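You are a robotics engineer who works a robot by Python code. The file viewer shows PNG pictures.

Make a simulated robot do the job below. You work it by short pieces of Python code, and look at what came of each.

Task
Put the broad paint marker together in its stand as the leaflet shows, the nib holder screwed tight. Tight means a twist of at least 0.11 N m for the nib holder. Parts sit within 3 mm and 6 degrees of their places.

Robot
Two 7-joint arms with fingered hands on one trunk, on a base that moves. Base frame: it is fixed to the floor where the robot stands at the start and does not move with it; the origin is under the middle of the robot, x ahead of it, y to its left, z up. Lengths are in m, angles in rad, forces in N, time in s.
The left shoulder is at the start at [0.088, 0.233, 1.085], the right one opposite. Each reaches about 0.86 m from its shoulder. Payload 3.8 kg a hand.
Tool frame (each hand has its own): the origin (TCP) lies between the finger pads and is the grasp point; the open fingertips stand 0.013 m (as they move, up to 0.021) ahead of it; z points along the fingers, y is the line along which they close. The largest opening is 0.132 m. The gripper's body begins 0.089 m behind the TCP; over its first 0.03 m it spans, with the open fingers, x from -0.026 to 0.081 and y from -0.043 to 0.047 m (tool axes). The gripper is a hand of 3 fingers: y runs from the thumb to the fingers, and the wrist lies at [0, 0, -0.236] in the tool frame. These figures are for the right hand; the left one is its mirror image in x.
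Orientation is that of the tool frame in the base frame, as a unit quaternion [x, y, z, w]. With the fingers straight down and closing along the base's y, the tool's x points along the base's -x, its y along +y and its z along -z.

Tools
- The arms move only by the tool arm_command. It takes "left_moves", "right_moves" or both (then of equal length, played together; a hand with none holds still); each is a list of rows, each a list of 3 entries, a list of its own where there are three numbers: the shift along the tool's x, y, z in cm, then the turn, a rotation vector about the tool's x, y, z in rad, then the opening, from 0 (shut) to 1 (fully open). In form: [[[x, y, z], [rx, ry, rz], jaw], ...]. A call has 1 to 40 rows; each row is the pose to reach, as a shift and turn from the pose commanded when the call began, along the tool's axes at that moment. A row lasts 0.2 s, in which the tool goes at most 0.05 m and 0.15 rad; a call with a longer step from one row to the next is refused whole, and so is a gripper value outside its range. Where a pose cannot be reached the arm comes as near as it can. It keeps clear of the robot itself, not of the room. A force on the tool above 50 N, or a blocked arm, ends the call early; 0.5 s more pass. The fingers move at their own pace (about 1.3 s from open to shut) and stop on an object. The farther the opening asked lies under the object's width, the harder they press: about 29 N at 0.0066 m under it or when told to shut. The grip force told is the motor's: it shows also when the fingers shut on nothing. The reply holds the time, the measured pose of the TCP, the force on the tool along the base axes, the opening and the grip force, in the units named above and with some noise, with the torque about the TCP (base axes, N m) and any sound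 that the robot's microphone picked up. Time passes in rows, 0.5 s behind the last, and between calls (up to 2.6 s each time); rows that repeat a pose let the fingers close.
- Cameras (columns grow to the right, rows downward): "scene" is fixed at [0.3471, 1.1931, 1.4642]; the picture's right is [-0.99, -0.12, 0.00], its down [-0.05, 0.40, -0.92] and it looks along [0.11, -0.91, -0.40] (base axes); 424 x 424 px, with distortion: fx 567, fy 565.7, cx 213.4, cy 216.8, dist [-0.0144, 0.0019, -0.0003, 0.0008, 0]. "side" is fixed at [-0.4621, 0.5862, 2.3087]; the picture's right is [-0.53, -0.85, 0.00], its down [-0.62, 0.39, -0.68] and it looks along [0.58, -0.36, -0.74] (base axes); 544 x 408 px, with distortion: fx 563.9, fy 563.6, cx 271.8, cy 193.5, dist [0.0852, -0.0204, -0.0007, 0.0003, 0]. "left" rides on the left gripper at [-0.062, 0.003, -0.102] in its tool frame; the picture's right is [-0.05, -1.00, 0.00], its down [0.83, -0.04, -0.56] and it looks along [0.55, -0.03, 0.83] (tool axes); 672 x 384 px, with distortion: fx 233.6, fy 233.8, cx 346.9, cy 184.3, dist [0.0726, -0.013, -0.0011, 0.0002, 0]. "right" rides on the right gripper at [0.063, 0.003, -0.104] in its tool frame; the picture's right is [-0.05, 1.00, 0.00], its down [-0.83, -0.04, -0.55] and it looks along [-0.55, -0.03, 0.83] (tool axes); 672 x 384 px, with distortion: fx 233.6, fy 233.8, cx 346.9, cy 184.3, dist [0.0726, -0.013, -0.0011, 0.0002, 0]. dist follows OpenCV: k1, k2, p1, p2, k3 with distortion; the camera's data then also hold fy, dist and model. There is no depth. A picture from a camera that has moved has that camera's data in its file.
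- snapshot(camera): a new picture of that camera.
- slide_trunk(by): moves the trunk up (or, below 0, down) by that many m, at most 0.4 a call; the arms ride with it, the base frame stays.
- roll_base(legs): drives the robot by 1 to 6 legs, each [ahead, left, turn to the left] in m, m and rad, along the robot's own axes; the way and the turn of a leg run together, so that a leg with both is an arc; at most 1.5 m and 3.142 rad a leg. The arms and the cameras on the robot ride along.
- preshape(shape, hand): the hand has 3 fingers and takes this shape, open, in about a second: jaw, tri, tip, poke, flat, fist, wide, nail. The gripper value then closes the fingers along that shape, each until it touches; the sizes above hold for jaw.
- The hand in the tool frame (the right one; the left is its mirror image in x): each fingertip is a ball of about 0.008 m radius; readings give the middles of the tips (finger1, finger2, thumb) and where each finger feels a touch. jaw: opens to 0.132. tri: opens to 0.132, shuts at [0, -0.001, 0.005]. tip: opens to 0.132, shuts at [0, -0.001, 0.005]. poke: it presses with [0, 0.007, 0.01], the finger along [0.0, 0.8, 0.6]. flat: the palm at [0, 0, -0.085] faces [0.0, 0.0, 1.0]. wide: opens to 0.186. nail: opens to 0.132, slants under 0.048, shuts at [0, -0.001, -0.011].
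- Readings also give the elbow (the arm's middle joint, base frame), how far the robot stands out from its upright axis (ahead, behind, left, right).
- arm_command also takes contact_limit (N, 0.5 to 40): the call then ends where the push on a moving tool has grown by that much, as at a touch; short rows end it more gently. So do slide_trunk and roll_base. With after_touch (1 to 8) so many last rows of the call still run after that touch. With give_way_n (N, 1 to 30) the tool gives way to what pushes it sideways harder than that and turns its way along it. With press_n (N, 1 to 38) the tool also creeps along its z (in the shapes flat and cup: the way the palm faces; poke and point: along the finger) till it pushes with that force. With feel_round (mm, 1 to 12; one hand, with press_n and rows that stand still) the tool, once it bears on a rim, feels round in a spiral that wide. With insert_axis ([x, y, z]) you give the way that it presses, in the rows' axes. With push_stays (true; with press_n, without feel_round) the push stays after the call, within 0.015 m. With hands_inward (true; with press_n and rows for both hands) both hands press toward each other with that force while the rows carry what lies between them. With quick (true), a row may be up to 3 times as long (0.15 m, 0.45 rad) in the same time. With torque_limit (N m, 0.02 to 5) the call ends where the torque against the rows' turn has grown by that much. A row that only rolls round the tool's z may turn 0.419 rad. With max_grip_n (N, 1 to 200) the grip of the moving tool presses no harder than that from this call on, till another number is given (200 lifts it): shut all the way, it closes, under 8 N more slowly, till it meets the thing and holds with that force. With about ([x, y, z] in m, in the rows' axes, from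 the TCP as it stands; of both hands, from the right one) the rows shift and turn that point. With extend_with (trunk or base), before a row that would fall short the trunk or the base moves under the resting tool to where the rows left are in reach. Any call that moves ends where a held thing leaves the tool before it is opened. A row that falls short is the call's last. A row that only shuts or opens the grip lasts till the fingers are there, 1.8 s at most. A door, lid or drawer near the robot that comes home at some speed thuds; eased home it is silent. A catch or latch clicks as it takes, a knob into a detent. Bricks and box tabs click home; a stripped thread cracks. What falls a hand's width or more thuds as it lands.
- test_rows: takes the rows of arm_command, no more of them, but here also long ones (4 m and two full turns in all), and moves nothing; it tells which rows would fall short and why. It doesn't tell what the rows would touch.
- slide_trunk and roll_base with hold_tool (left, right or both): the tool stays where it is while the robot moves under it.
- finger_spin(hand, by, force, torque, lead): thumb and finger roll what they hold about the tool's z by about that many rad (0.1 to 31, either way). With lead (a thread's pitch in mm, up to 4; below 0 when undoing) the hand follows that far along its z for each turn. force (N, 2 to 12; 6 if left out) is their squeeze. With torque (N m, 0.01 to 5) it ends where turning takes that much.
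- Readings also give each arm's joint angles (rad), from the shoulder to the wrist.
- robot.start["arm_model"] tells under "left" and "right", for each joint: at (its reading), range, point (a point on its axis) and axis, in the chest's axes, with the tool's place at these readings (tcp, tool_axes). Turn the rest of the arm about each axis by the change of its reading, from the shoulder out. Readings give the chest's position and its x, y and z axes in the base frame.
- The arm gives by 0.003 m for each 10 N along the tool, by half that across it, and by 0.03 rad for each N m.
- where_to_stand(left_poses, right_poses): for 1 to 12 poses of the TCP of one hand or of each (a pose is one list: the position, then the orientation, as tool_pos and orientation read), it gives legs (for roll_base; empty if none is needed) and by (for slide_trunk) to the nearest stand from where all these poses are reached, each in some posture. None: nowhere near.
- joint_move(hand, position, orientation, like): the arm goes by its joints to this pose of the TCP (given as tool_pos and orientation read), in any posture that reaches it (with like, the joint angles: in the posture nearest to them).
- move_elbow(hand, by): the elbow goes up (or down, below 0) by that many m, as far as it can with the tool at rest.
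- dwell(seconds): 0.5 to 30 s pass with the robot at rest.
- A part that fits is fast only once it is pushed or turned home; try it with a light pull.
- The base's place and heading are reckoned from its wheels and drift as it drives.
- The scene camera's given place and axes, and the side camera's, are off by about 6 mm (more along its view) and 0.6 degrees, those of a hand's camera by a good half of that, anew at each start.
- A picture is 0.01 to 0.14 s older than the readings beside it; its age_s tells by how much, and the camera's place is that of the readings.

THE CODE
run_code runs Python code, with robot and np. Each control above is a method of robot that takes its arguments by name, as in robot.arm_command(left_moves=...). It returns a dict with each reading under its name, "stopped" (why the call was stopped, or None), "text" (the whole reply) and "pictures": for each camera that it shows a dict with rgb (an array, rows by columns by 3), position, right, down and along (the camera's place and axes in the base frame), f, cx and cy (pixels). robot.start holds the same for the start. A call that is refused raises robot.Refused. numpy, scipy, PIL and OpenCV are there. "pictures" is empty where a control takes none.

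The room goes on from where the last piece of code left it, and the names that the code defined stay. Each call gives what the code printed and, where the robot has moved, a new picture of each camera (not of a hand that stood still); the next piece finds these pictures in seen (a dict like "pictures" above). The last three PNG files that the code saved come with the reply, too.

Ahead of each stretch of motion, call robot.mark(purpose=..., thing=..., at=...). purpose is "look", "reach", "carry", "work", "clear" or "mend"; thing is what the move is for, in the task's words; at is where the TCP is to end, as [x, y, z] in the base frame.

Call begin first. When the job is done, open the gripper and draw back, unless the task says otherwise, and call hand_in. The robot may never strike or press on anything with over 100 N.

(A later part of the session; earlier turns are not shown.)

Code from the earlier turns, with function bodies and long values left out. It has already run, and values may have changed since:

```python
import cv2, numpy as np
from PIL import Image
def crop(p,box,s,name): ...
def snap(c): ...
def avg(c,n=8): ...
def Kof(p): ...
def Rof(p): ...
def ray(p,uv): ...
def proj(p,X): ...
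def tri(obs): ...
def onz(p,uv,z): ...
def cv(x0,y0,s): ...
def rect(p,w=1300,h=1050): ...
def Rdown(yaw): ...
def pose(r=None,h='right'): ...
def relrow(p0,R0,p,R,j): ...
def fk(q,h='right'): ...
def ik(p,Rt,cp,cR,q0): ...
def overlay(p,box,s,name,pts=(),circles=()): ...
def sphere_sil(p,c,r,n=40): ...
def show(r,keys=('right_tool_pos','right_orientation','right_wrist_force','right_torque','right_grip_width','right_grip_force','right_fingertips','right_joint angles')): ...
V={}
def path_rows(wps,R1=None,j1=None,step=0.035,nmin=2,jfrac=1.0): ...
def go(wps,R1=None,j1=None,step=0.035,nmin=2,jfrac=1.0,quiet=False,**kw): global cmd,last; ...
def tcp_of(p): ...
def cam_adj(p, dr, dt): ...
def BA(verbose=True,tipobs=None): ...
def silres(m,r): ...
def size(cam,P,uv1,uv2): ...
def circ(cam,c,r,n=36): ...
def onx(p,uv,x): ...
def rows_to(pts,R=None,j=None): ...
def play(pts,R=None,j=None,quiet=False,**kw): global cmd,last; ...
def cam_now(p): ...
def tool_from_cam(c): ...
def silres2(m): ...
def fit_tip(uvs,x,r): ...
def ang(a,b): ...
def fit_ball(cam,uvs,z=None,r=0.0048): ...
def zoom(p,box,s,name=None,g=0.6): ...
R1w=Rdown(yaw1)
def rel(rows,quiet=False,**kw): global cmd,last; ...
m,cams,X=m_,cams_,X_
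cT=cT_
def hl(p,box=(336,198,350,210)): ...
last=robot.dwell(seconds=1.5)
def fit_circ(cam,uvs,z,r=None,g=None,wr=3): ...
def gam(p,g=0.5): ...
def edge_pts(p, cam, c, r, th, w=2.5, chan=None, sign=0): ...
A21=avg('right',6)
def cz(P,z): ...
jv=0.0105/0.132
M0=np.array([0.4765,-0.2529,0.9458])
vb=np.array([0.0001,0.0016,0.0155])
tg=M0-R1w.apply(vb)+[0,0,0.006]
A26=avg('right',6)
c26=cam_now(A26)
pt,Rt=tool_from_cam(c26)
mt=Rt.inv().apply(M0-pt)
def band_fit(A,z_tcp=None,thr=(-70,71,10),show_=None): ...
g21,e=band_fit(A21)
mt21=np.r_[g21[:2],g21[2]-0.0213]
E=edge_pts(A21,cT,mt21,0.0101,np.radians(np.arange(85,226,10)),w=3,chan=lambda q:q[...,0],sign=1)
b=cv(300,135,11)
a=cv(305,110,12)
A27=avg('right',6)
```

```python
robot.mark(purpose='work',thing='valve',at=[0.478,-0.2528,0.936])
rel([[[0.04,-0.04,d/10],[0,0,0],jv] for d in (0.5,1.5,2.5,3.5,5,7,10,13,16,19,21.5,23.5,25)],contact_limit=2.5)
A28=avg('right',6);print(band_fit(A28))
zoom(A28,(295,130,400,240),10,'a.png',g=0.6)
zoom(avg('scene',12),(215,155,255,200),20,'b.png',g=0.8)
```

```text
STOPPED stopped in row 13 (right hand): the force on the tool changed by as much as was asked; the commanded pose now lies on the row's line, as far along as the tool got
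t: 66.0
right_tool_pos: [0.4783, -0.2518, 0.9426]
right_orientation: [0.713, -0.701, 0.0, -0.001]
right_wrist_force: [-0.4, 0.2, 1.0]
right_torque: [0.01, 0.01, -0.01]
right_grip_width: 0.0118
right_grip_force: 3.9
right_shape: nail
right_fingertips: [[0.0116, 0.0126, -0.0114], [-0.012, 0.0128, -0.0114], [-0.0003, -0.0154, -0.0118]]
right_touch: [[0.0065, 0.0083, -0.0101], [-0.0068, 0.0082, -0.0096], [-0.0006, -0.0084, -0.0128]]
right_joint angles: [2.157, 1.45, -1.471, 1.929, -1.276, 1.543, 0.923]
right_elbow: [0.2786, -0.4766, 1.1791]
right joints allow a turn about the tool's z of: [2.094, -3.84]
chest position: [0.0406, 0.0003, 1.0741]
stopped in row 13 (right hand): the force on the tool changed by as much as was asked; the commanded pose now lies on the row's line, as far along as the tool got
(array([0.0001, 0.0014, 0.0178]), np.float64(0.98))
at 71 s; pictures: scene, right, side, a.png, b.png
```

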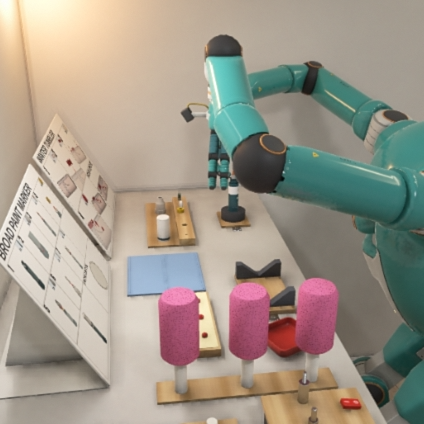

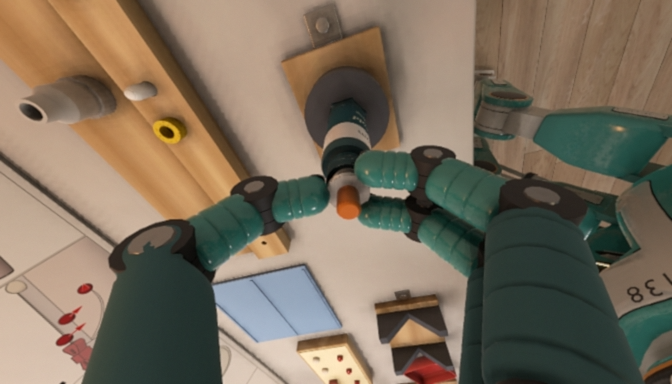

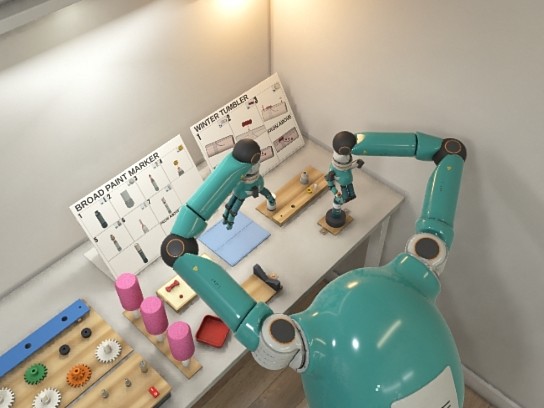

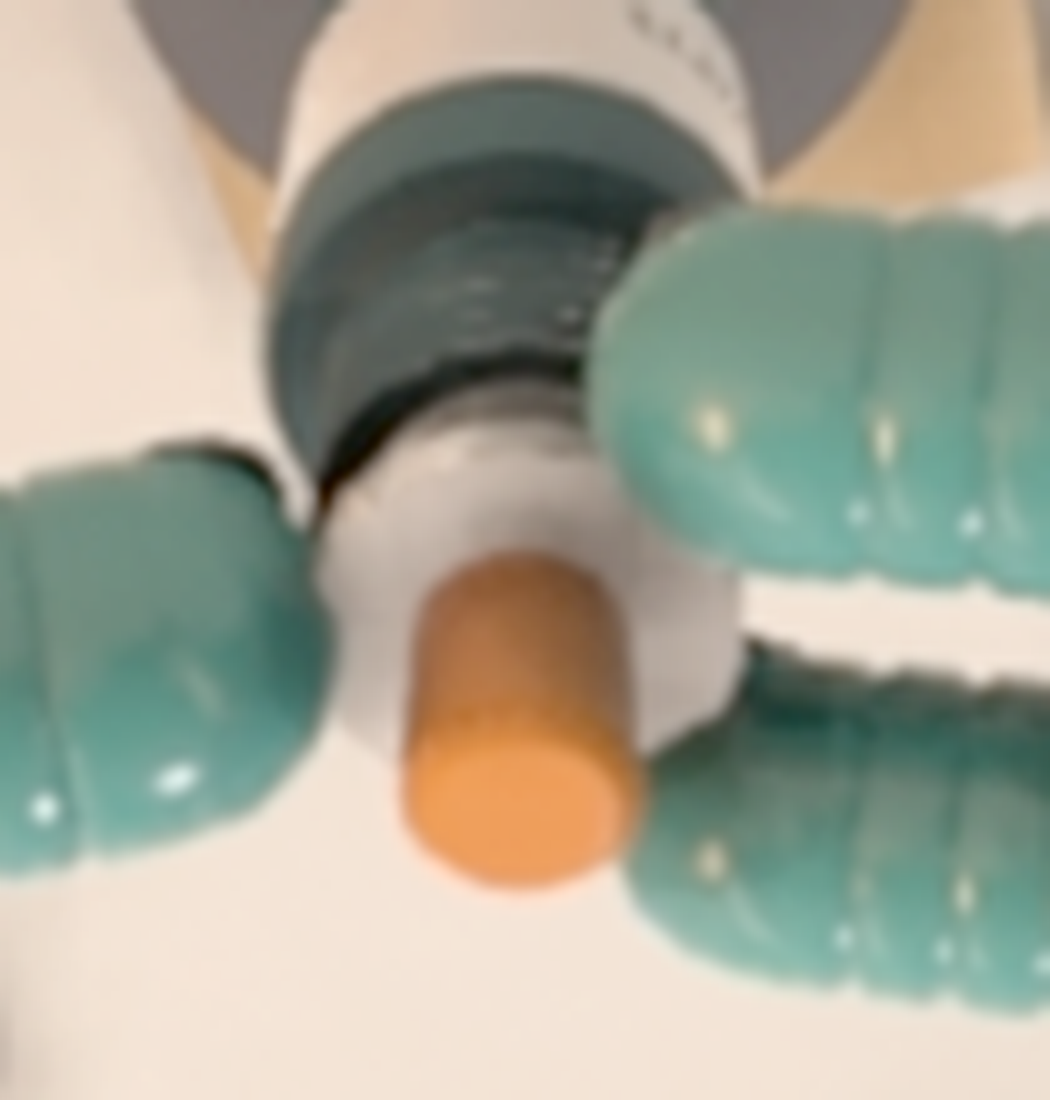

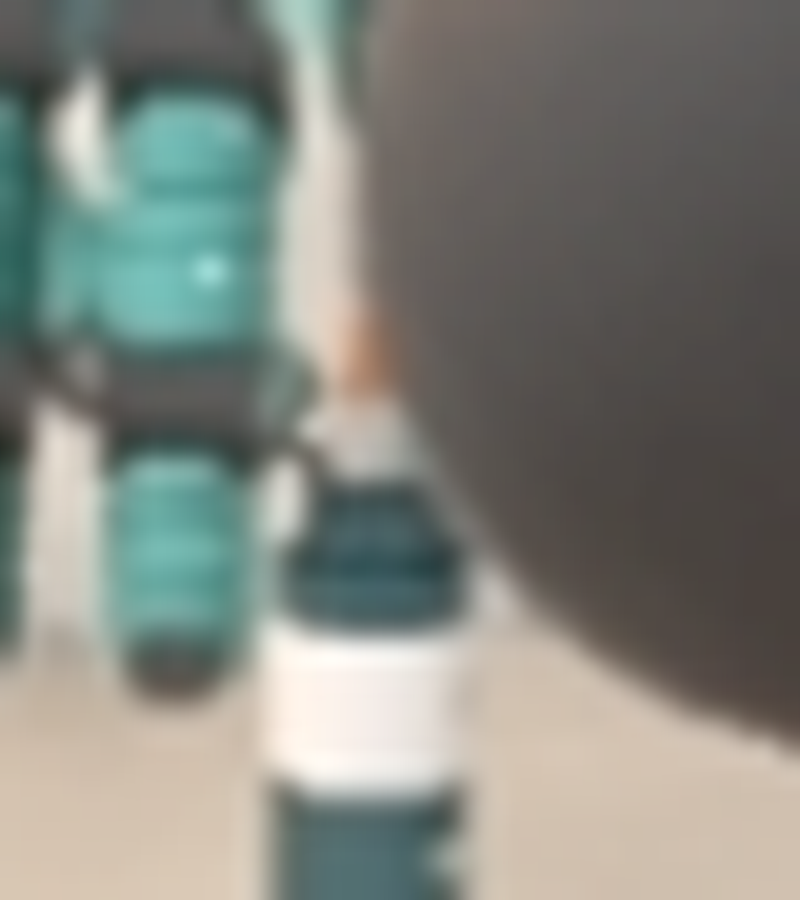

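```python
cmd=[np.array([0.4781,-0.2528,0.9424]),R1w,jv]
j2=0.0035/0.132
rel([[[0,0,0],[0,0,0],0.135],[[0,-0.05,-0.4],[0,0,0],0.135],[[0,-0.15,-0.95],[0,0,0],0.135],[[0,-0.2,-1.1],[0,0,0],0.135],[[0,-0.2,-1.1],[0,0,0],j2]],max_grip_n=15)
A29=snap('right')
rel([[[0,0,0],[0,0,0],j2]]*8,press_n=10)
A30=avg('right',3);print(band_fit(A30))
Image.fromarray(np.hstack([zoom(p,(305,135,390,240),8,g=0.6) for p in (A29,A30)])).save('a.png')
zoom(avg('scene',4),(215,155,255,200),20,'b.png',g=0.8)
```

```text
t: 73.6
right_tool_pos: [0.4793, -0.2522, 0.9541]
right_orientation: [0.713, -0.701, 0.0, -0.001]
right_wrist_force: [0.1, 0.2, -0.6]
right_torque: [-0.01, 0.02, 0.02]
right_grip_width: 0.0046
right_grip_force: 0.1
right_shape: nail
right_fingertips: [[0.0119, 0.0091, -0.0113], [-0.0125, 0.0094, -0.0111], [-0.0004, -0.0109, -0.0135]]
right_joint angles: [2.173, 1.449, -1.459, 1.913, -1.26, 1.567, 0.918]
right_elbow: [0.2796, -0.476, 1.1779]
right joints allow a turn about the tool's z of: [2.094, -3.84]
chest position: [0.0407, 0.0003, 1.0741]
STOPPED None
t: 75.4
right_tool_pos: [0.4802, -0.2517, 0.9432]
right_orientation: [0.713, -0.701, 0.0, -0.003]
right_wrist_force: [-0.3, -0.5, 10.7]
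right_mean force: [-0.1, -0.05, 6.34]
right_torque: [-0.01, 0.07, 0.01]
right_grip_width: 0.0042
right_grip_force: 0.1
right_shape: nail
right_fingertips: [[0.0121, 0.0098, -0.011], [-0.0116, 0.0102, -0.0108], [-0.0005, -0.0099, -0.0115]]
right_touch: [[0.0084, 0.0068, -0.0043], [-0.0085, 0.0072, -0.0038], [0.0014, -0.0033, -0.0042]]
right_joint angles: [2.152, 1.449, -1.461, 1.922, -1.278, 1.548, 0.92]
right_elbow: [0.2808, -0.4776, 1.1755]
right joints allow a turn about the tool's z of: [2.094, -3.84]
chest position: [0.0393, -0.0002, 1.0742]
heard: snap
(array([0.0004, 0.003 , 0.0193]), np.float64(0.09))
at 75 s; pictures: scene, right, side, a.png, b.png
```

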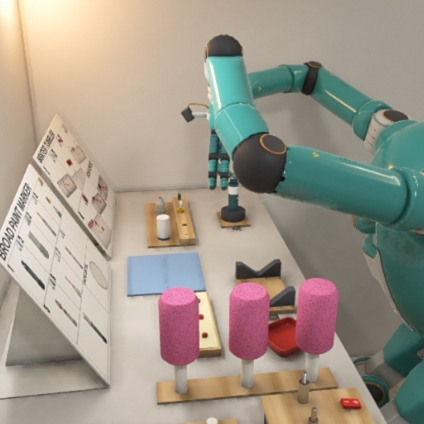

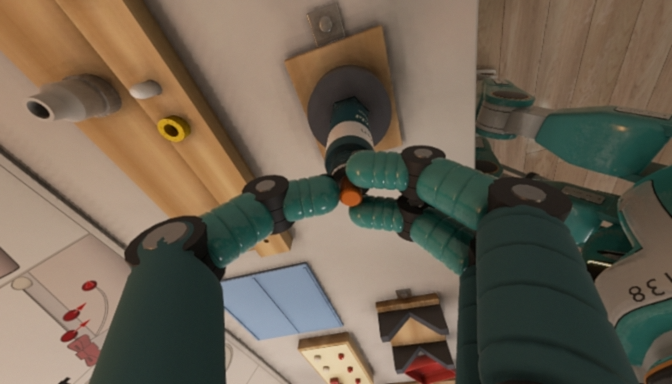

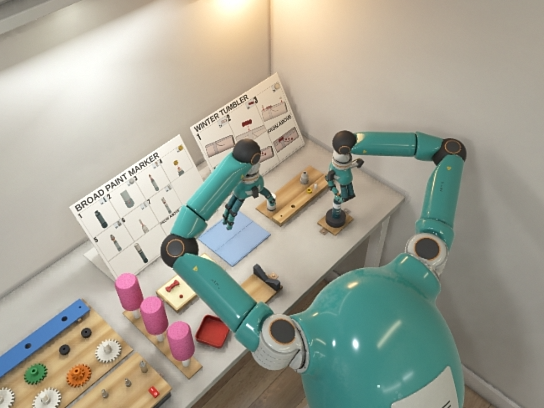

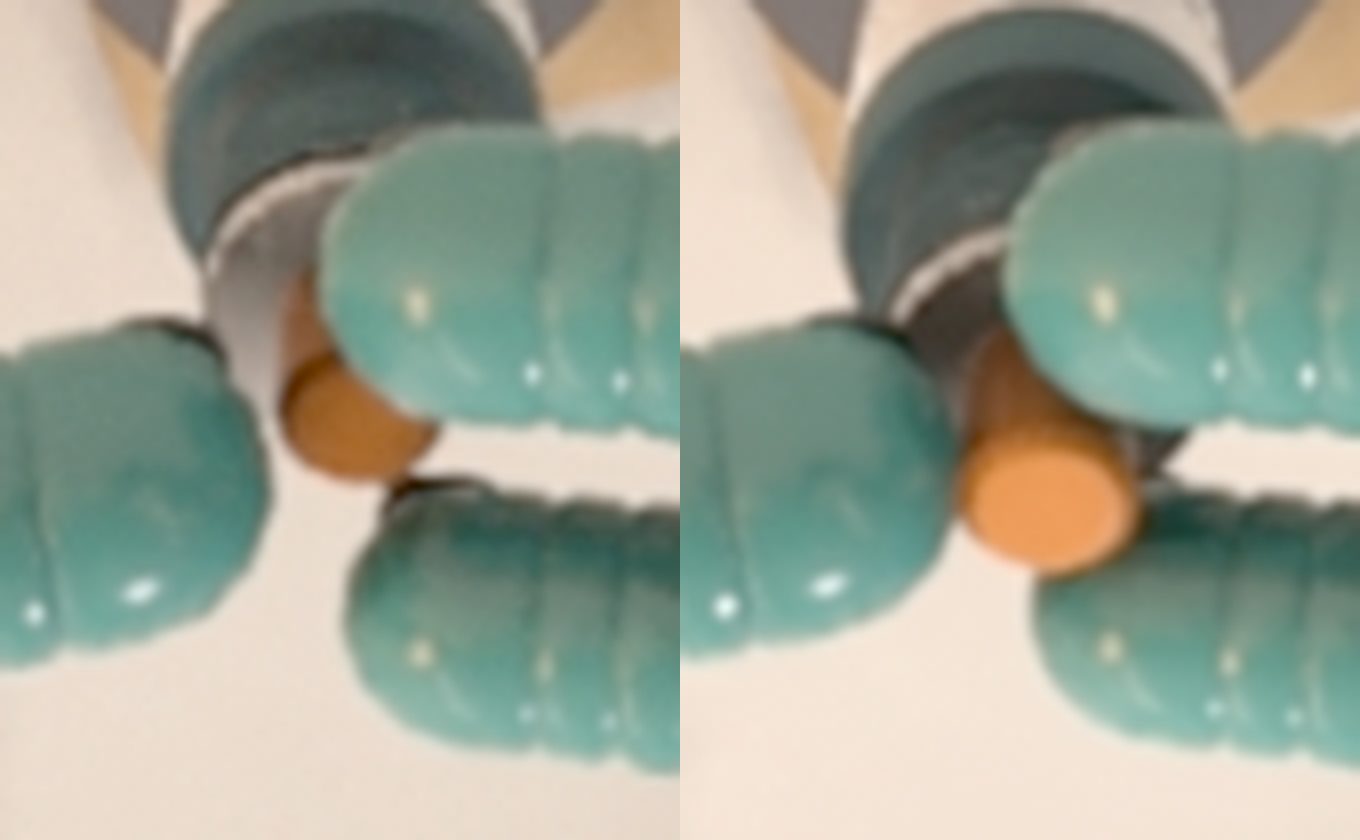

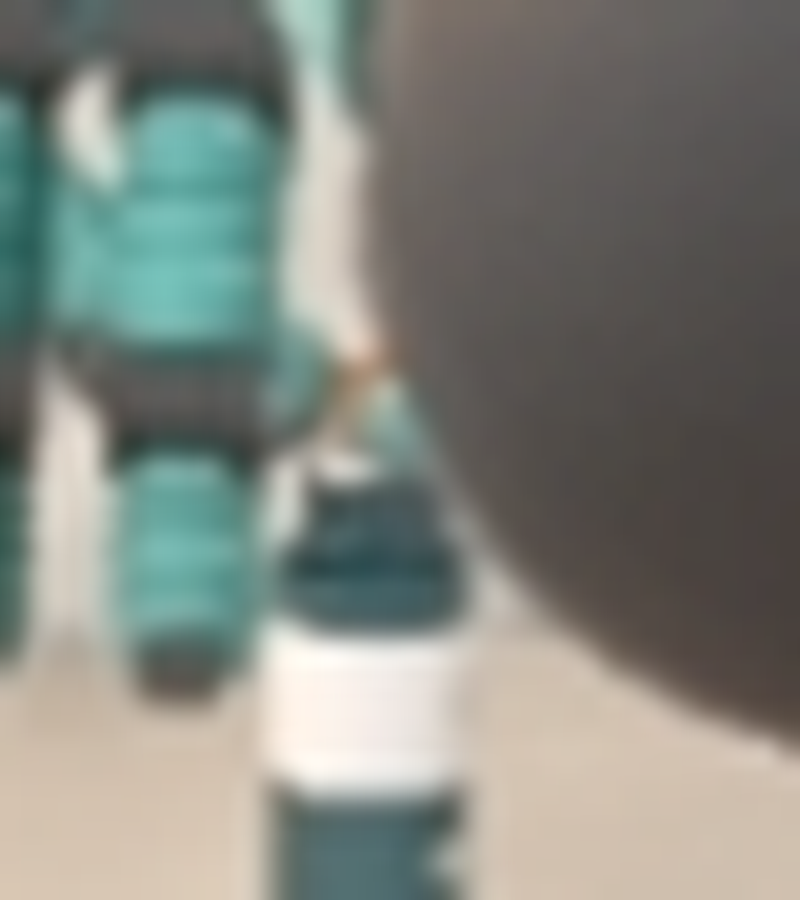

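```python
yaw2=np.radians(100);R2w=Rdown(yaw2)
cmd=[np.array([0.4801,-0.2526,0.9415]),R1w,j2]
tg=X['collar']-R2w.apply([0,0.0016,0]);tg[2]=0.856
robot.mark(purpose='reach',thing='sponge collar',at=[float(tg[0]),float(tg[1]),0.8385])
go([[0.481,-0.2526,0.963],[0.50,-0.251,0.972],[0.57,-0.247,0.955],[0.617,-0.244,0.90],tg],R1=R2w,j1=0.19,jfrac=0.4,step=0.028,max_grip_n=10)
A31=avg('right',6);c31=cam_now(A31);pt,Rt=tool_from_cam(c31);ct=Rt.inv().apply(X['collar']-pt);print(pt,ct)
cT['rgb']=A31['rgb']
yel=lambda g:g[...,0]+g[...,1]-2*g[...,2]
overlay(gam(cT,0.7),(270,90,430,240),7,'a.png',circles=[circ(cT,ct,0.0096),circ(cT,ct,0.005,20)])
zoom(avg('scene',10),(222,165,246,195),28,'b.png',g=0.8)
```

```text
t: 78.3
right_tool_pos: [0.6247, -0.2431, 0.8533]
right_orientation: [0.766, -0.643, -0.001, 0.0]
right_wrist_force: [0.2, 0.3, 0.8]
right_torque: [-0.03, -0.02, -0.02]
right_grip_width: 0.0236
right_grip_force: 0.1
right_shape: nail
right_fingertips: [[0.012, 0.0215, -0.0105], [-0.0122, 0.021, -0.0112], [-0.0008, -0.022, -0.0119]]
right_joint angles: [1.979, 1.047, -1.492, 1.25, -1.395, 1.454, 0.45]
right_elbow: [0.368, -0.3936, 1.1218]
right joints allow a turn about the tool's z of: [2.618, -3.316]
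chest position: [0.0402, 0.0002, 1.0775]
[ 0.6226179  -0.24347719  0.85372929] [ 4.32686320e-04 -6.48236192e-06  2.77292647e-03]
at 78 s; pictures: scene, right, side, a.png, b.png
```

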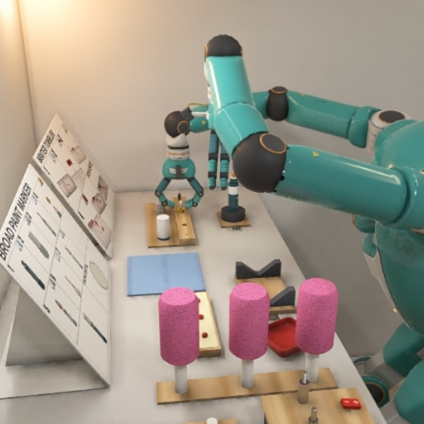

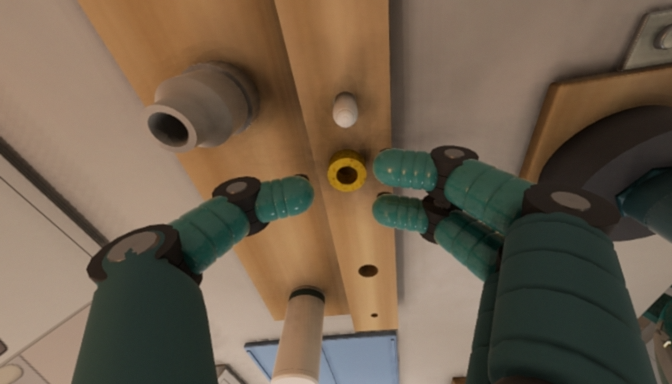

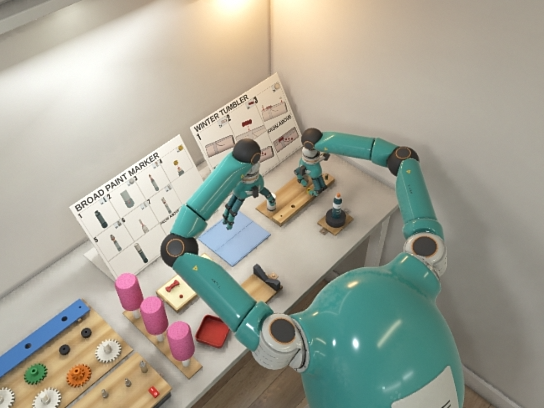

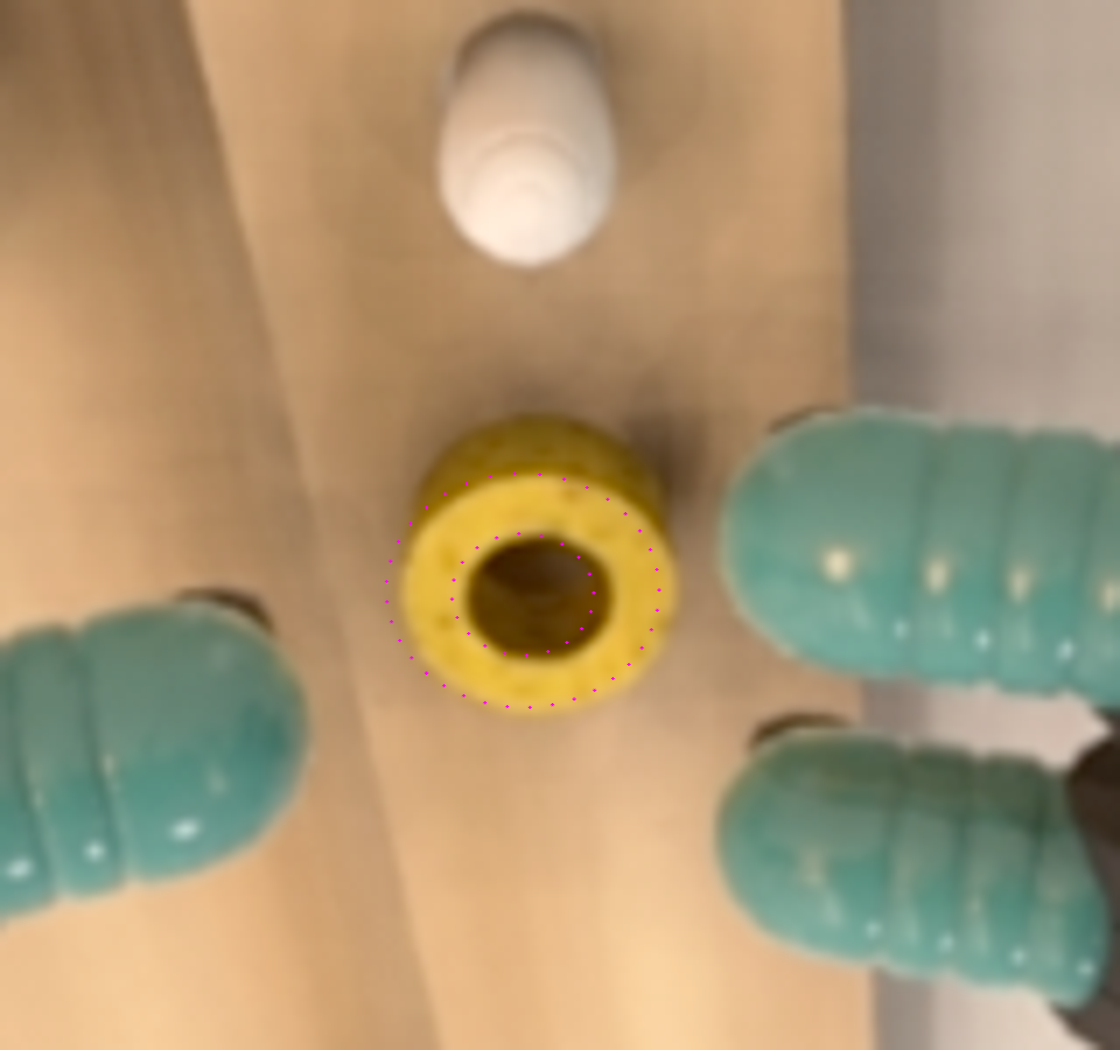

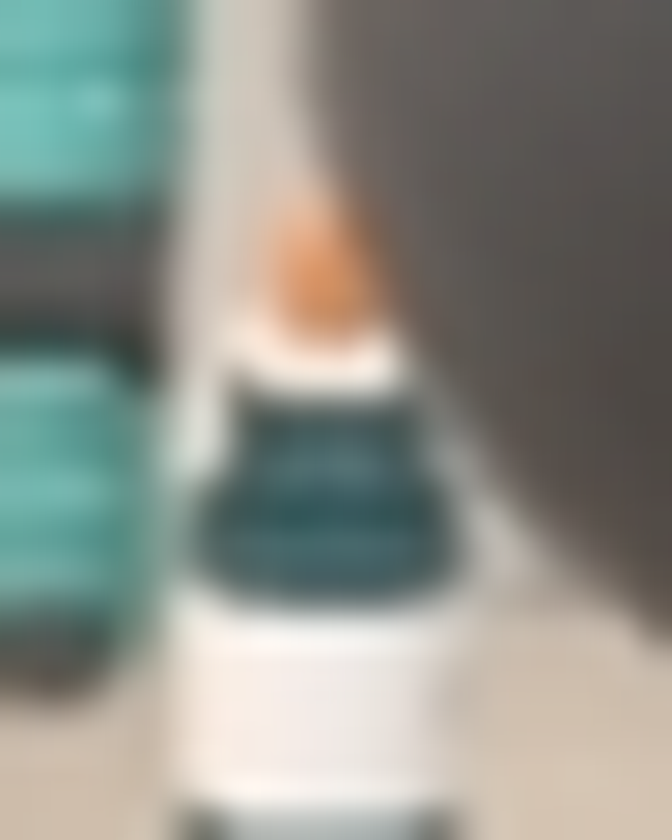

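```python
import re
def cmd_pose():
    t=robot.test_rows(right_moves=[[[0,0,0],[0,0,0],cmd[2]]])['text']
    T=np.array(eval(t.split('(base frame):')[1].split('\n')[0]))
    return (T-cmd[1].apply(last['right_fingertips'])).mean(0)
print('cmd',cmd_pose(),cmd[0])
a=cv(270,90,7)
E=edge_pts(A31,cT,ct+[0,0.0012,0],0.0096,np.radians(np.arange(0,360,15)),w=2.5,chan=lambda g:g[...,1]-g[...,2],sign=-1)
print('top',fit_circ(cT,E,ct[2]))
bs=[a(422,490),a(445,455),a(490,424),a(540,415),a(590,425),a(635,460),a(660,500)]
for h in (0.007,0.008,0.009,0.010): print(h,fit_circ(cT,bs,ct[2]+h,0.0097,g=[0,0.001])[0].round(4))
V['v31']=(A31,None,{'collar':a(540,597),'nibW':a(528,215)})
zoom(A31,(135,50,275,165),8,'a.png',g=0.7)
overlay(gam(c31,0.7),(135,50,400,330),4,'b.png',pts=proj(c31,[X[k] for k in ['holder','nibW','hole','rNL','rFL']]+[cz(X['flange'],0.8411)]))
```

```text
cmd [ 0.62445407 -0.24380834  0.85413333] [ 0.6242712  -0.24362362  0.856     ]
top (array([0.00022735, 0.00114112, 0.00966545]), np.float64(0.28635552480959714))
0.007 [0.0011 0.0011 0.0096]
0.008 [0.0007 0.0011 0.0097]
0.009 [0.0002 0.0011 0.0097]
0.01 [-0.0002  0.0011  0.0097]
at 78 s; pictures: scene, side, a.png, b.png
```

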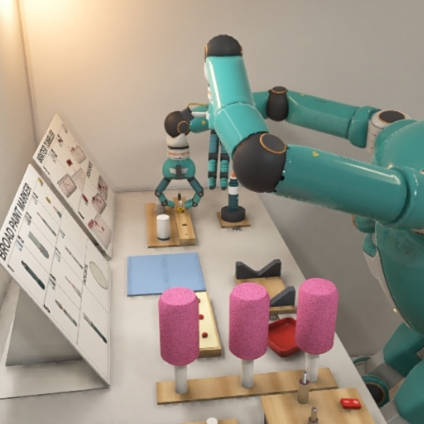

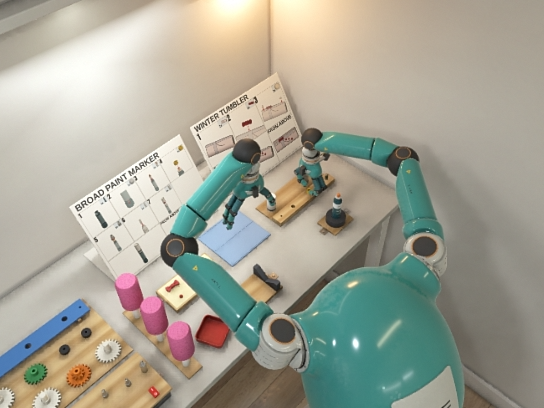

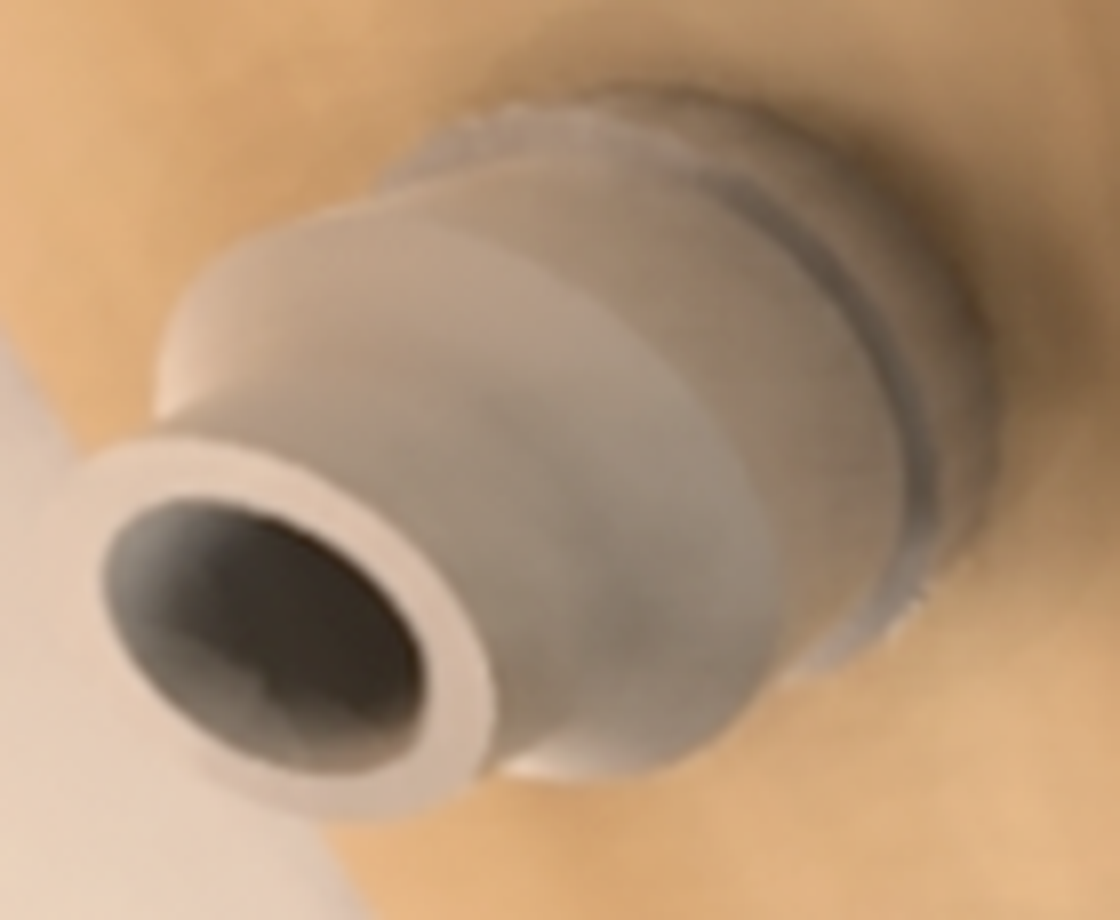

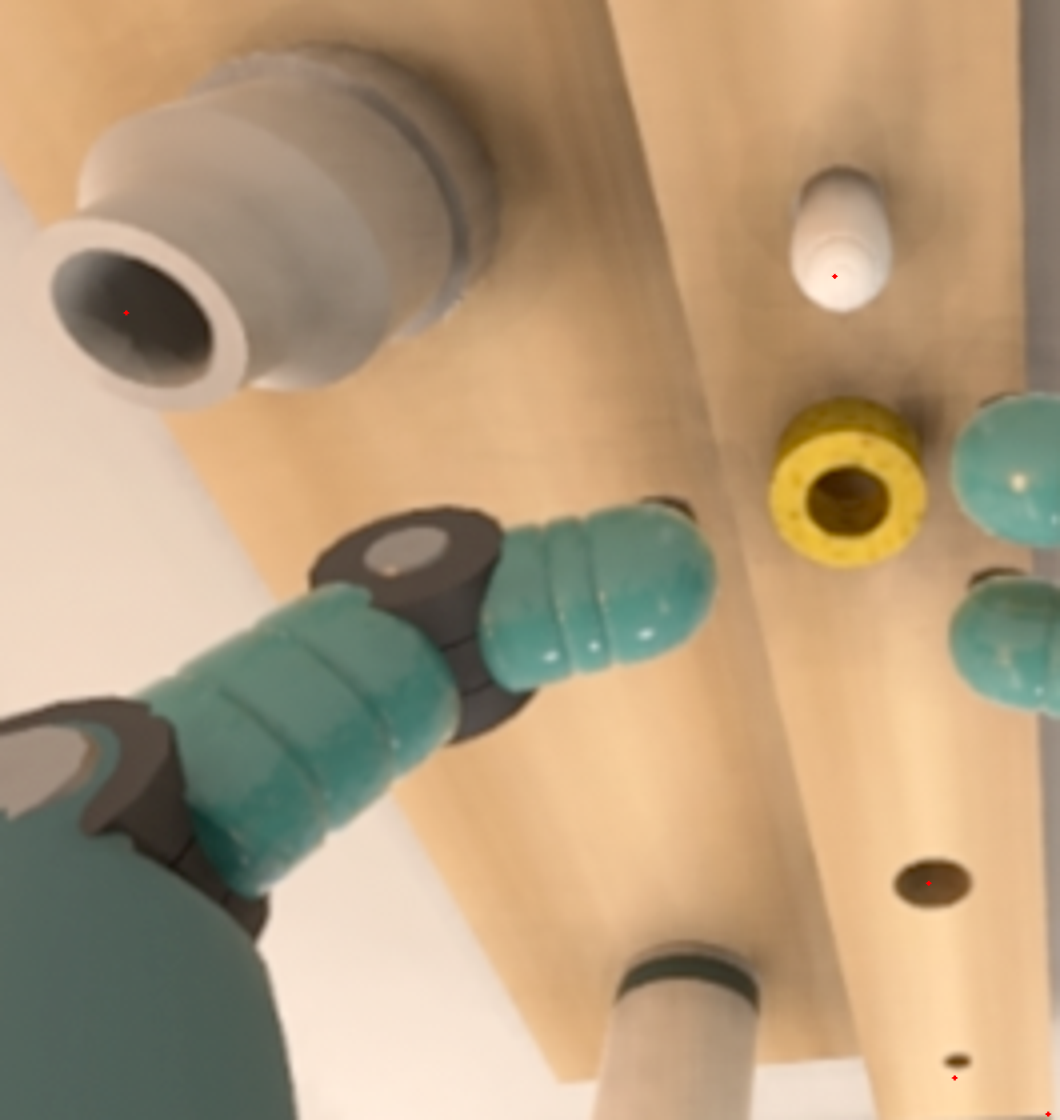

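```python
cmd[0]=np.array([0.6244,-0.2438,0.8541])
ds=(4,8,11.5,13.5,14.6,15.4,16.2,17,17.8,18.6)
rows=[[[0.02,-0.04,d/10],[0,0,0],0.19] for d in ds]+[[[0.02,-0.04,ds[-1]/10-0.04],[0,0,0],0.19]]
last=robot.arm_command(right_moves=rows,contact_limit=2.0,after_touch=1);show(last)
cmd[0]=cmd_pose();print(cmd[0])
jc=0.011/0.132
rel([[[0,0,0],[0,0,0],jc]]*4,max_grip_n=4)
A32=avg('right',4);cT['rgb']=A32['rgb']
zoom(A32,(290,140,410,250),9,'a.png',g=0.7)
```

```text
t: 81.0
right_tool_pos: [0.6243, -0.2443, 0.8384]
right_orientation: [0.766, -0.643, 0.0, 0.0]
right_wrist_force: [-0.3, -0.3, 0.8]
right_torque: [-0.05, 0.04, -0.01]
right_grip_width: 0.0249
right_grip_force: 0.2
right_shape: nail
right_fingertips: [[0.0118, 0.0195, -0.0109], [-0.0122, 0.021, -0.0112], [-0.0008, -0.022, -0.0119]]
right_touch: [[0.0108, 0.0156, -0.003], -, -]
right_joint angles: [1.955, 1.042, -1.496, 1.25, -1.407, 1.429, 0.452]
right_elbow: [0.3679, -0.3952, 1.1117]
right joints allow a turn about the tool's z of: [2.618, -3.316]
a touch in row 10; it went on from row 11
chest position: [0.04, 0.0002, 1.0775]
[ 0.62447577 -0.24398976  0.838     ]
t: 83.0
right_tool_pos: [0.6244, -0.2443, 0.838]
right_orientation: [0.766, -0.643, 0.0, 0.0]
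right_wrist_force: [-0.5, -0.2, 1.2]
right_mean force: [-0.11, -0.13, 0.38]
right_torque: [0.0, -0.02, -0.06]
right_grip_width: 0.0132
right_grip_force: 3.7
right_shape: nail
right_fingertips: [[0.0115, 0.0133, -0.0102], [-0.0119, 0.0143, -0.0105], [-0.0005, -0.0143, -0.012]]
right_touch: [[0.006, 0.0085, -0.0111], [-0.0067, 0.0089, -0.0098], [-0.0004, -0.0086, -0.0134]]
right_joint angles: [1.953, 1.042, -1.496, 1.25, -1.407, 1.428, 0.452]
right_elbow: [0.3679, -0.3952, 1.1117]
right joints allow a turn about the tool's z of: [2.618, -3.316]
chest position: [0.0401, 0.0002, 1.0775]
at 83 s; pictures: scene, right, side, a.png
```

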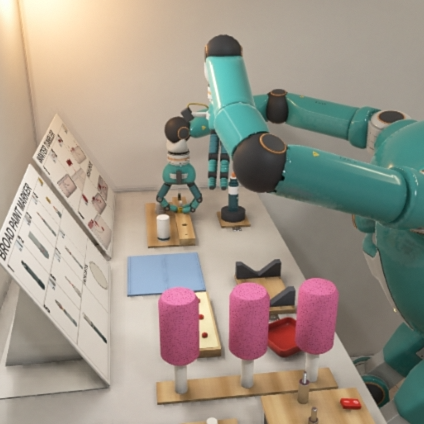

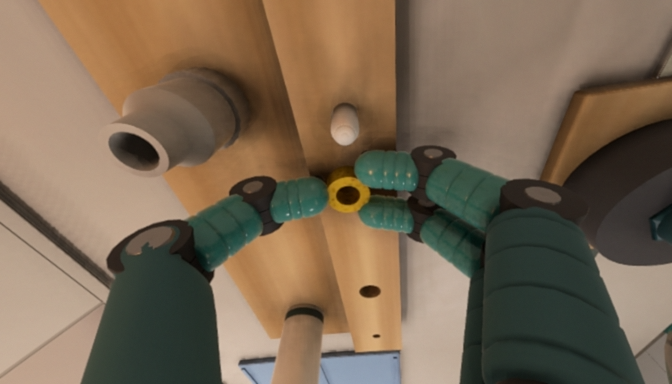

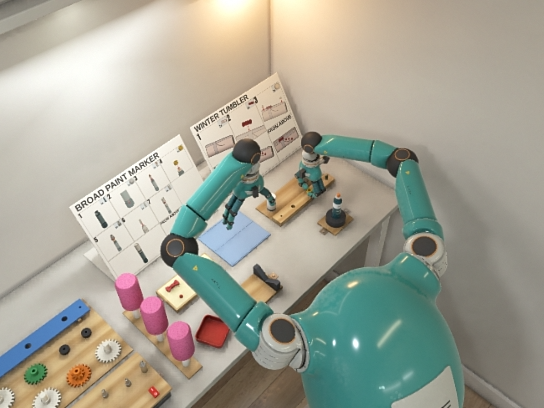

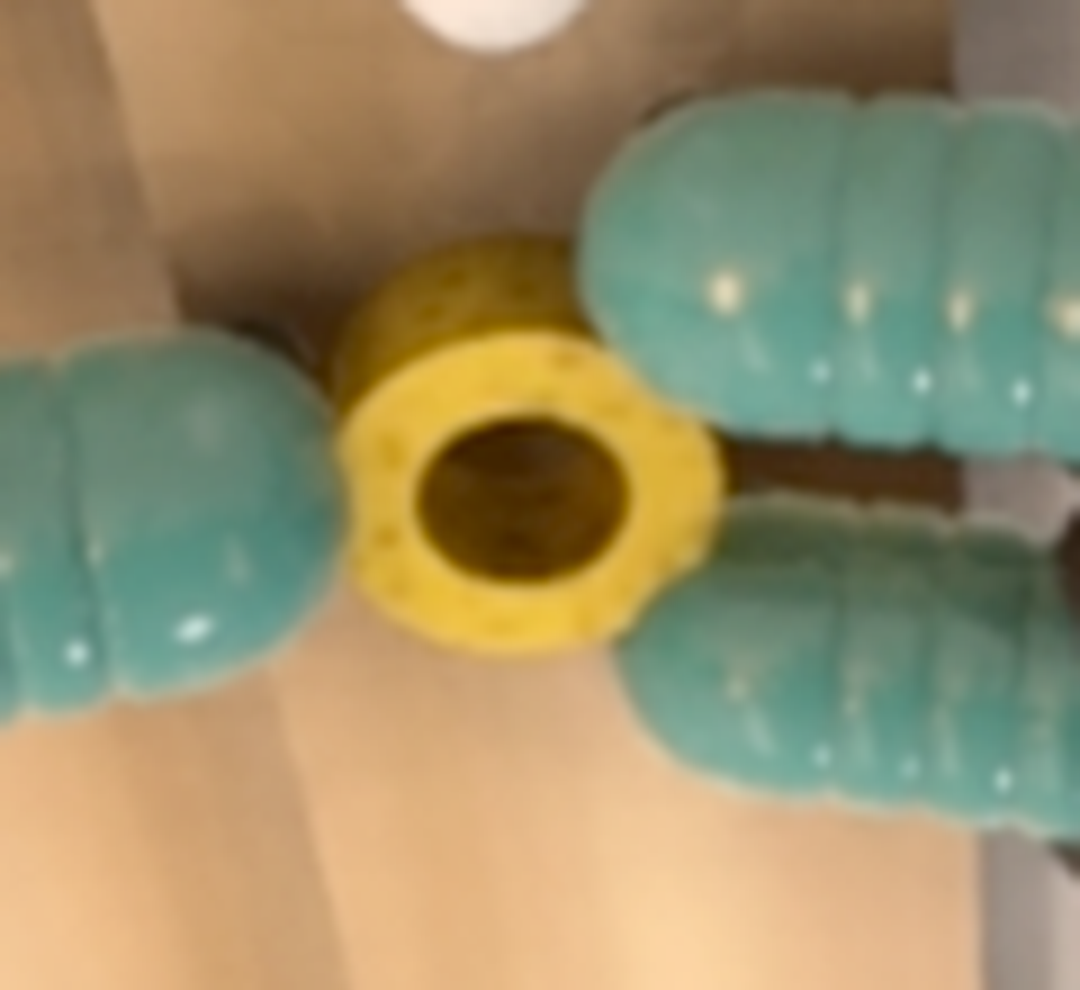

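```python
cb=np.array([0.0,0.0016,-0.003])
tg=cz(M0,0.9595)-R2w.apply(cb)+[0,0,0.005];print(tg)
robot.mark(purpose='carry',thing='sponge collar',at=[float(tg[0]),float(tg[1]),0.9445])
go([[0.6235,-0.244,0.865],[0.60,-0.245,0.925],[0.55,-0.248,0.966],[0.49,-0.252,0.969],tg],step=0.028)
A33=avg('right',6);print(band_fit(A33));cT['rgb']=A33['rgb']
zoom(A33,(295,120,400,230),10,'a.png',g=0.6)
```

```text
[ 0.47807569 -0.25262216  0.9615    ]
t: 85.9
right_tool_pos: [0.4781, -0.2525, 0.9602]
right_orientation: [0.766, -0.643, 0.0, 0.0]
right_wrist_force: [-0.2, -0.4, -0.4]
right_torque: [-0.03, 0.0, -0.02]
right_grip_width: 0.0126
right_grip_force: 4.2
right_shape: nail
right_fingertips: [[0.0115, 0.0133, -0.0102], [-0.0119, 0.0143, -0.0105], [-0.0005, -0.0143, -0.012]]
right_touch: [[0.0061, 0.0089, -0.0109], [-0.0079, 0.0087, -0.0087], [-0.0014, -0.0087, -0.0124]]
right_joint angles: [2.131, 1.447, -1.391, 1.911, -1.265, 1.606, 0.77]
right_elbow: [0.2826, -0.477, 1.1784]
right joints allow a turn about the tool's z of: [2.269, -3.84]
chest position: [0.0401, 0.0002, 1.0776]
(array([0.    , 0.0008, 0.0355]), np.float64(0.31))
at 86 s; pictures: scene, right, side, a.png
```

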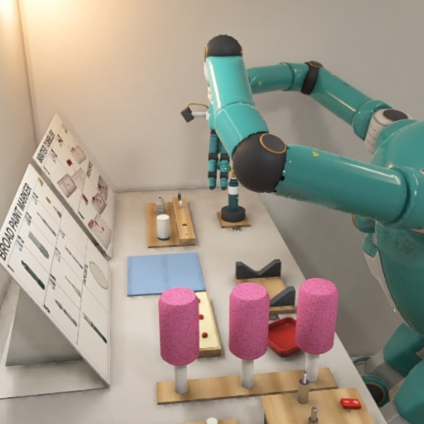

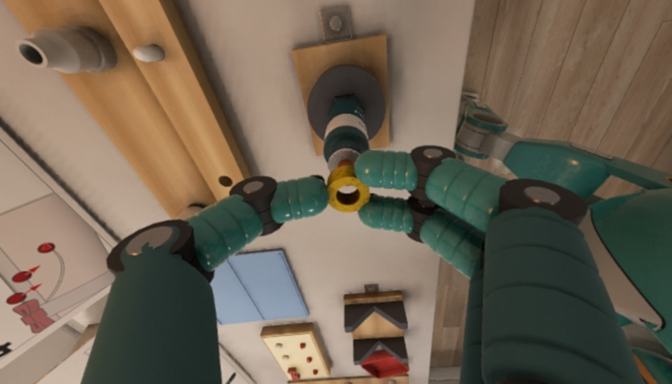

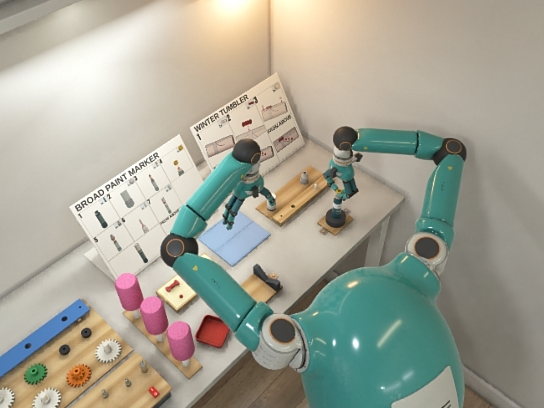

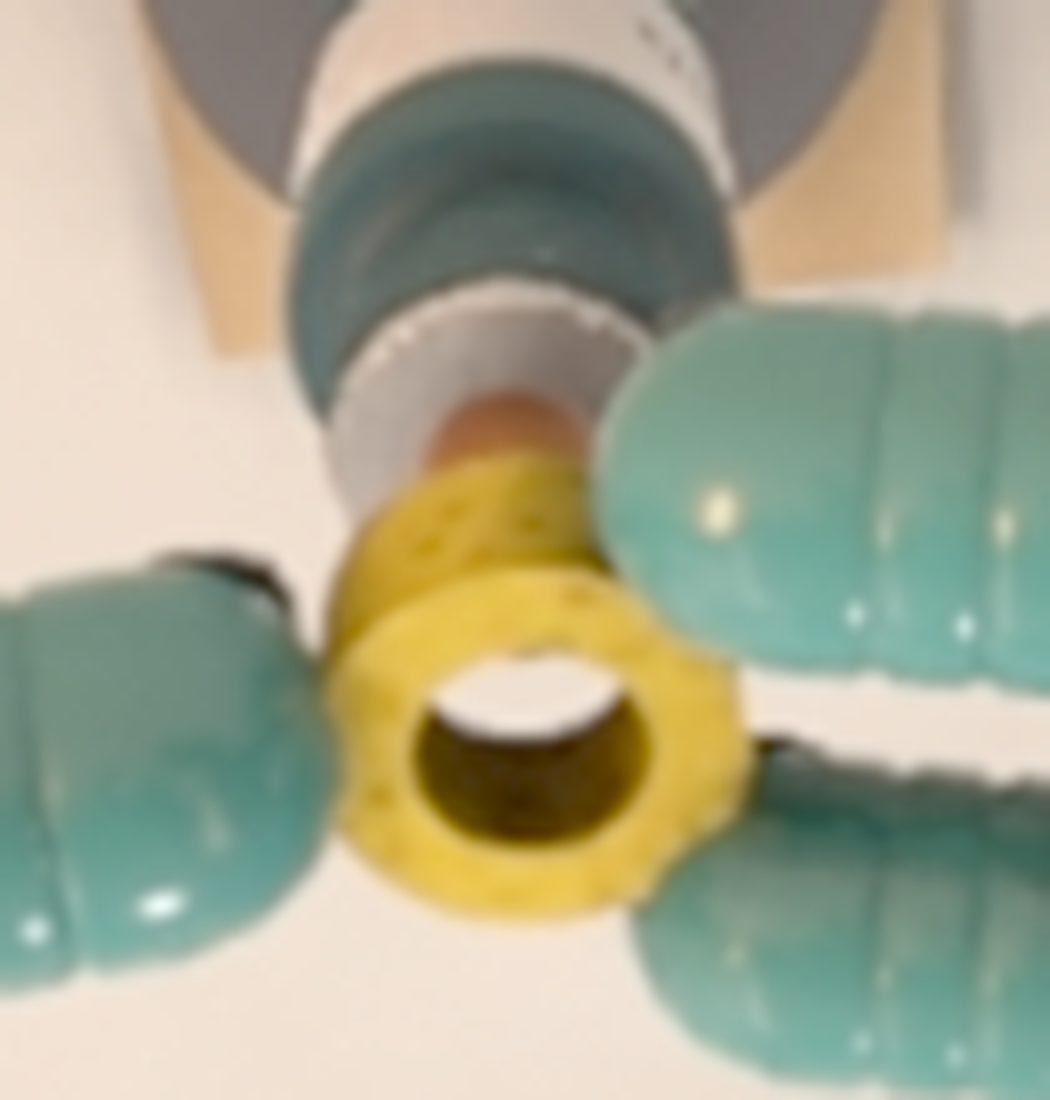

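```python
a=cv(295,120,10)
print('collar top in',fit_circ(cT,[a(412,748),a(435,688),a(480,660),a(535,650),a(590,662),a(630,692),a(651,750),a(620,815),a(530,848),a(445,818)],-0.012)[0].round(4))
print('collar bot in',fit_circ(cT,[a(440,712),a(475,733),a(520,741),a(570,732),a(615,700)],-0.003,0.0052,g=[0,0.001])[0].round(4))
print('collar bot out',fit_circ(cT,[a(330,620),a(350,545),a(400,490),a(460,458),a(520,449),a(580,458)],-0.003,0.0097,g=[0,0.001])[0].round(4))
zt=0.9600
print('flange bottom edge',fit_circ(cT,[a(326,430),a(345,370),a(390,320),a(450,288),a(510,278),a(580,290),a(640,325)],zt-0.9458,0.0099,g=[0,0.001])[0].round(4))
print('stem base',fit_circ(cT,[a(425,462),a(445,420),a(480,397),a(515,391),a(555,402),a(585,435)],zt-0.9474,0.0048,g=[0,0.001])[0].round(4))
print(cmd_pose())
```

```text
collar top in [-0.0011  0.0015  0.0054]
collar bot in [-0.0018  0.0011  0.0052]
collar bot out [-0.0005  0.0017  0.0097]
flange bottom edge [-0.0002  0.0007  0.0099]
stem base [-0.0007  0.0006  0.0048]
[ 0.47841808 -0.2525256   0.96276667]
at 86 s; pictures: scene, side
```

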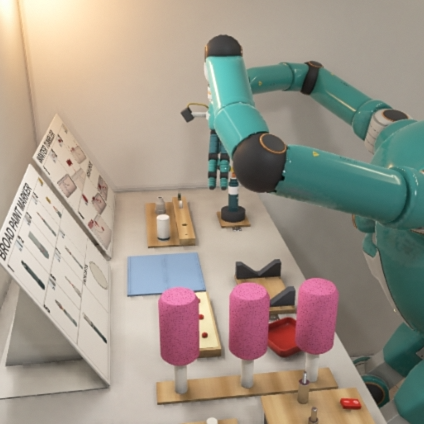

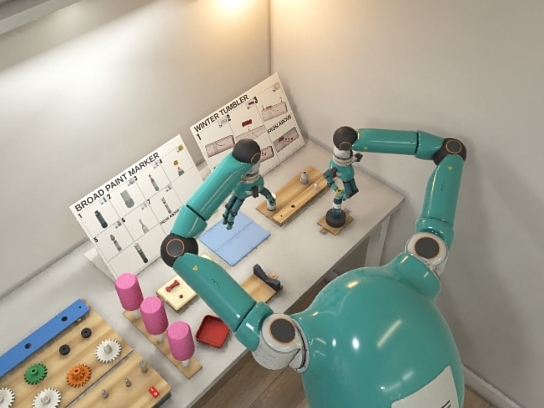

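```python
robot.mark(purpose='work',thing='sponge collar',at=[0.478,-0.2526,0.9445])
rel([[[0.02,-0.06,d/10],[0,0,0],jc] for d in (1.5,3,4.2,5.2,6.2,7.5,9.5,12,14,15.5,16.7,17.8,18.8,19.8)],contact_limit=2.5)
A34=avg('right',3);print(band_fit(A34))
zoom(A34,(295,130,400,240),10,'a.png',g=0.6)
zoom(avg('scene',4),(222,165,246,195),28,'b.png',g=0.8)
```

```text
STOPPED stopped in row 14 (right hand): the force on the tool changed by as much as was asked; the commanded pose now lies on the row's line, as far along as the tool got
t: 89.3
right_tool_pos: [0.478, -0.253, 0.9451]
right_orientation: [0.766, -0.643, 0.0, 0.0]
right_wrist_force: [0.4, 0.8, 0.7]
right_torque: [0.0, -0.03, 0.0]
right_grip_width: 0.0127
right_grip_force: 3.8
right_shape: nail
right_fingertips: [[0.0115, 0.0133, -0.0102], [-0.0118, 0.0137, -0.0125], [-0.0005, -0.0143, -0.012]]
right_touch: [[0.0063, 0.0078, -0.008], [-0.0067, 0.0072, -0.0079], [-0.0009, -0.0083, -0.013]]
right_joint angles: [2.098, 1.443, -1.398, 1.927, -1.29, 1.573, 0.777]
right_elbow: [0.2802, -0.4754, 1.1723]
right joints allow a turn about the tool's z of: [2.269, -3.84]
chest position: [0.04, 0.0002, 1.0776]
stopped in row 14 (right hand): the force on the tool changed by as much as was asked; the commanded pose now lies on the row's line, as far along as the tool got
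(array([-0.0008,  0.0013,  0.0209]), np.float64(0.9))
at 89 s; pictures: scene, right, side, a.png, b.png
```

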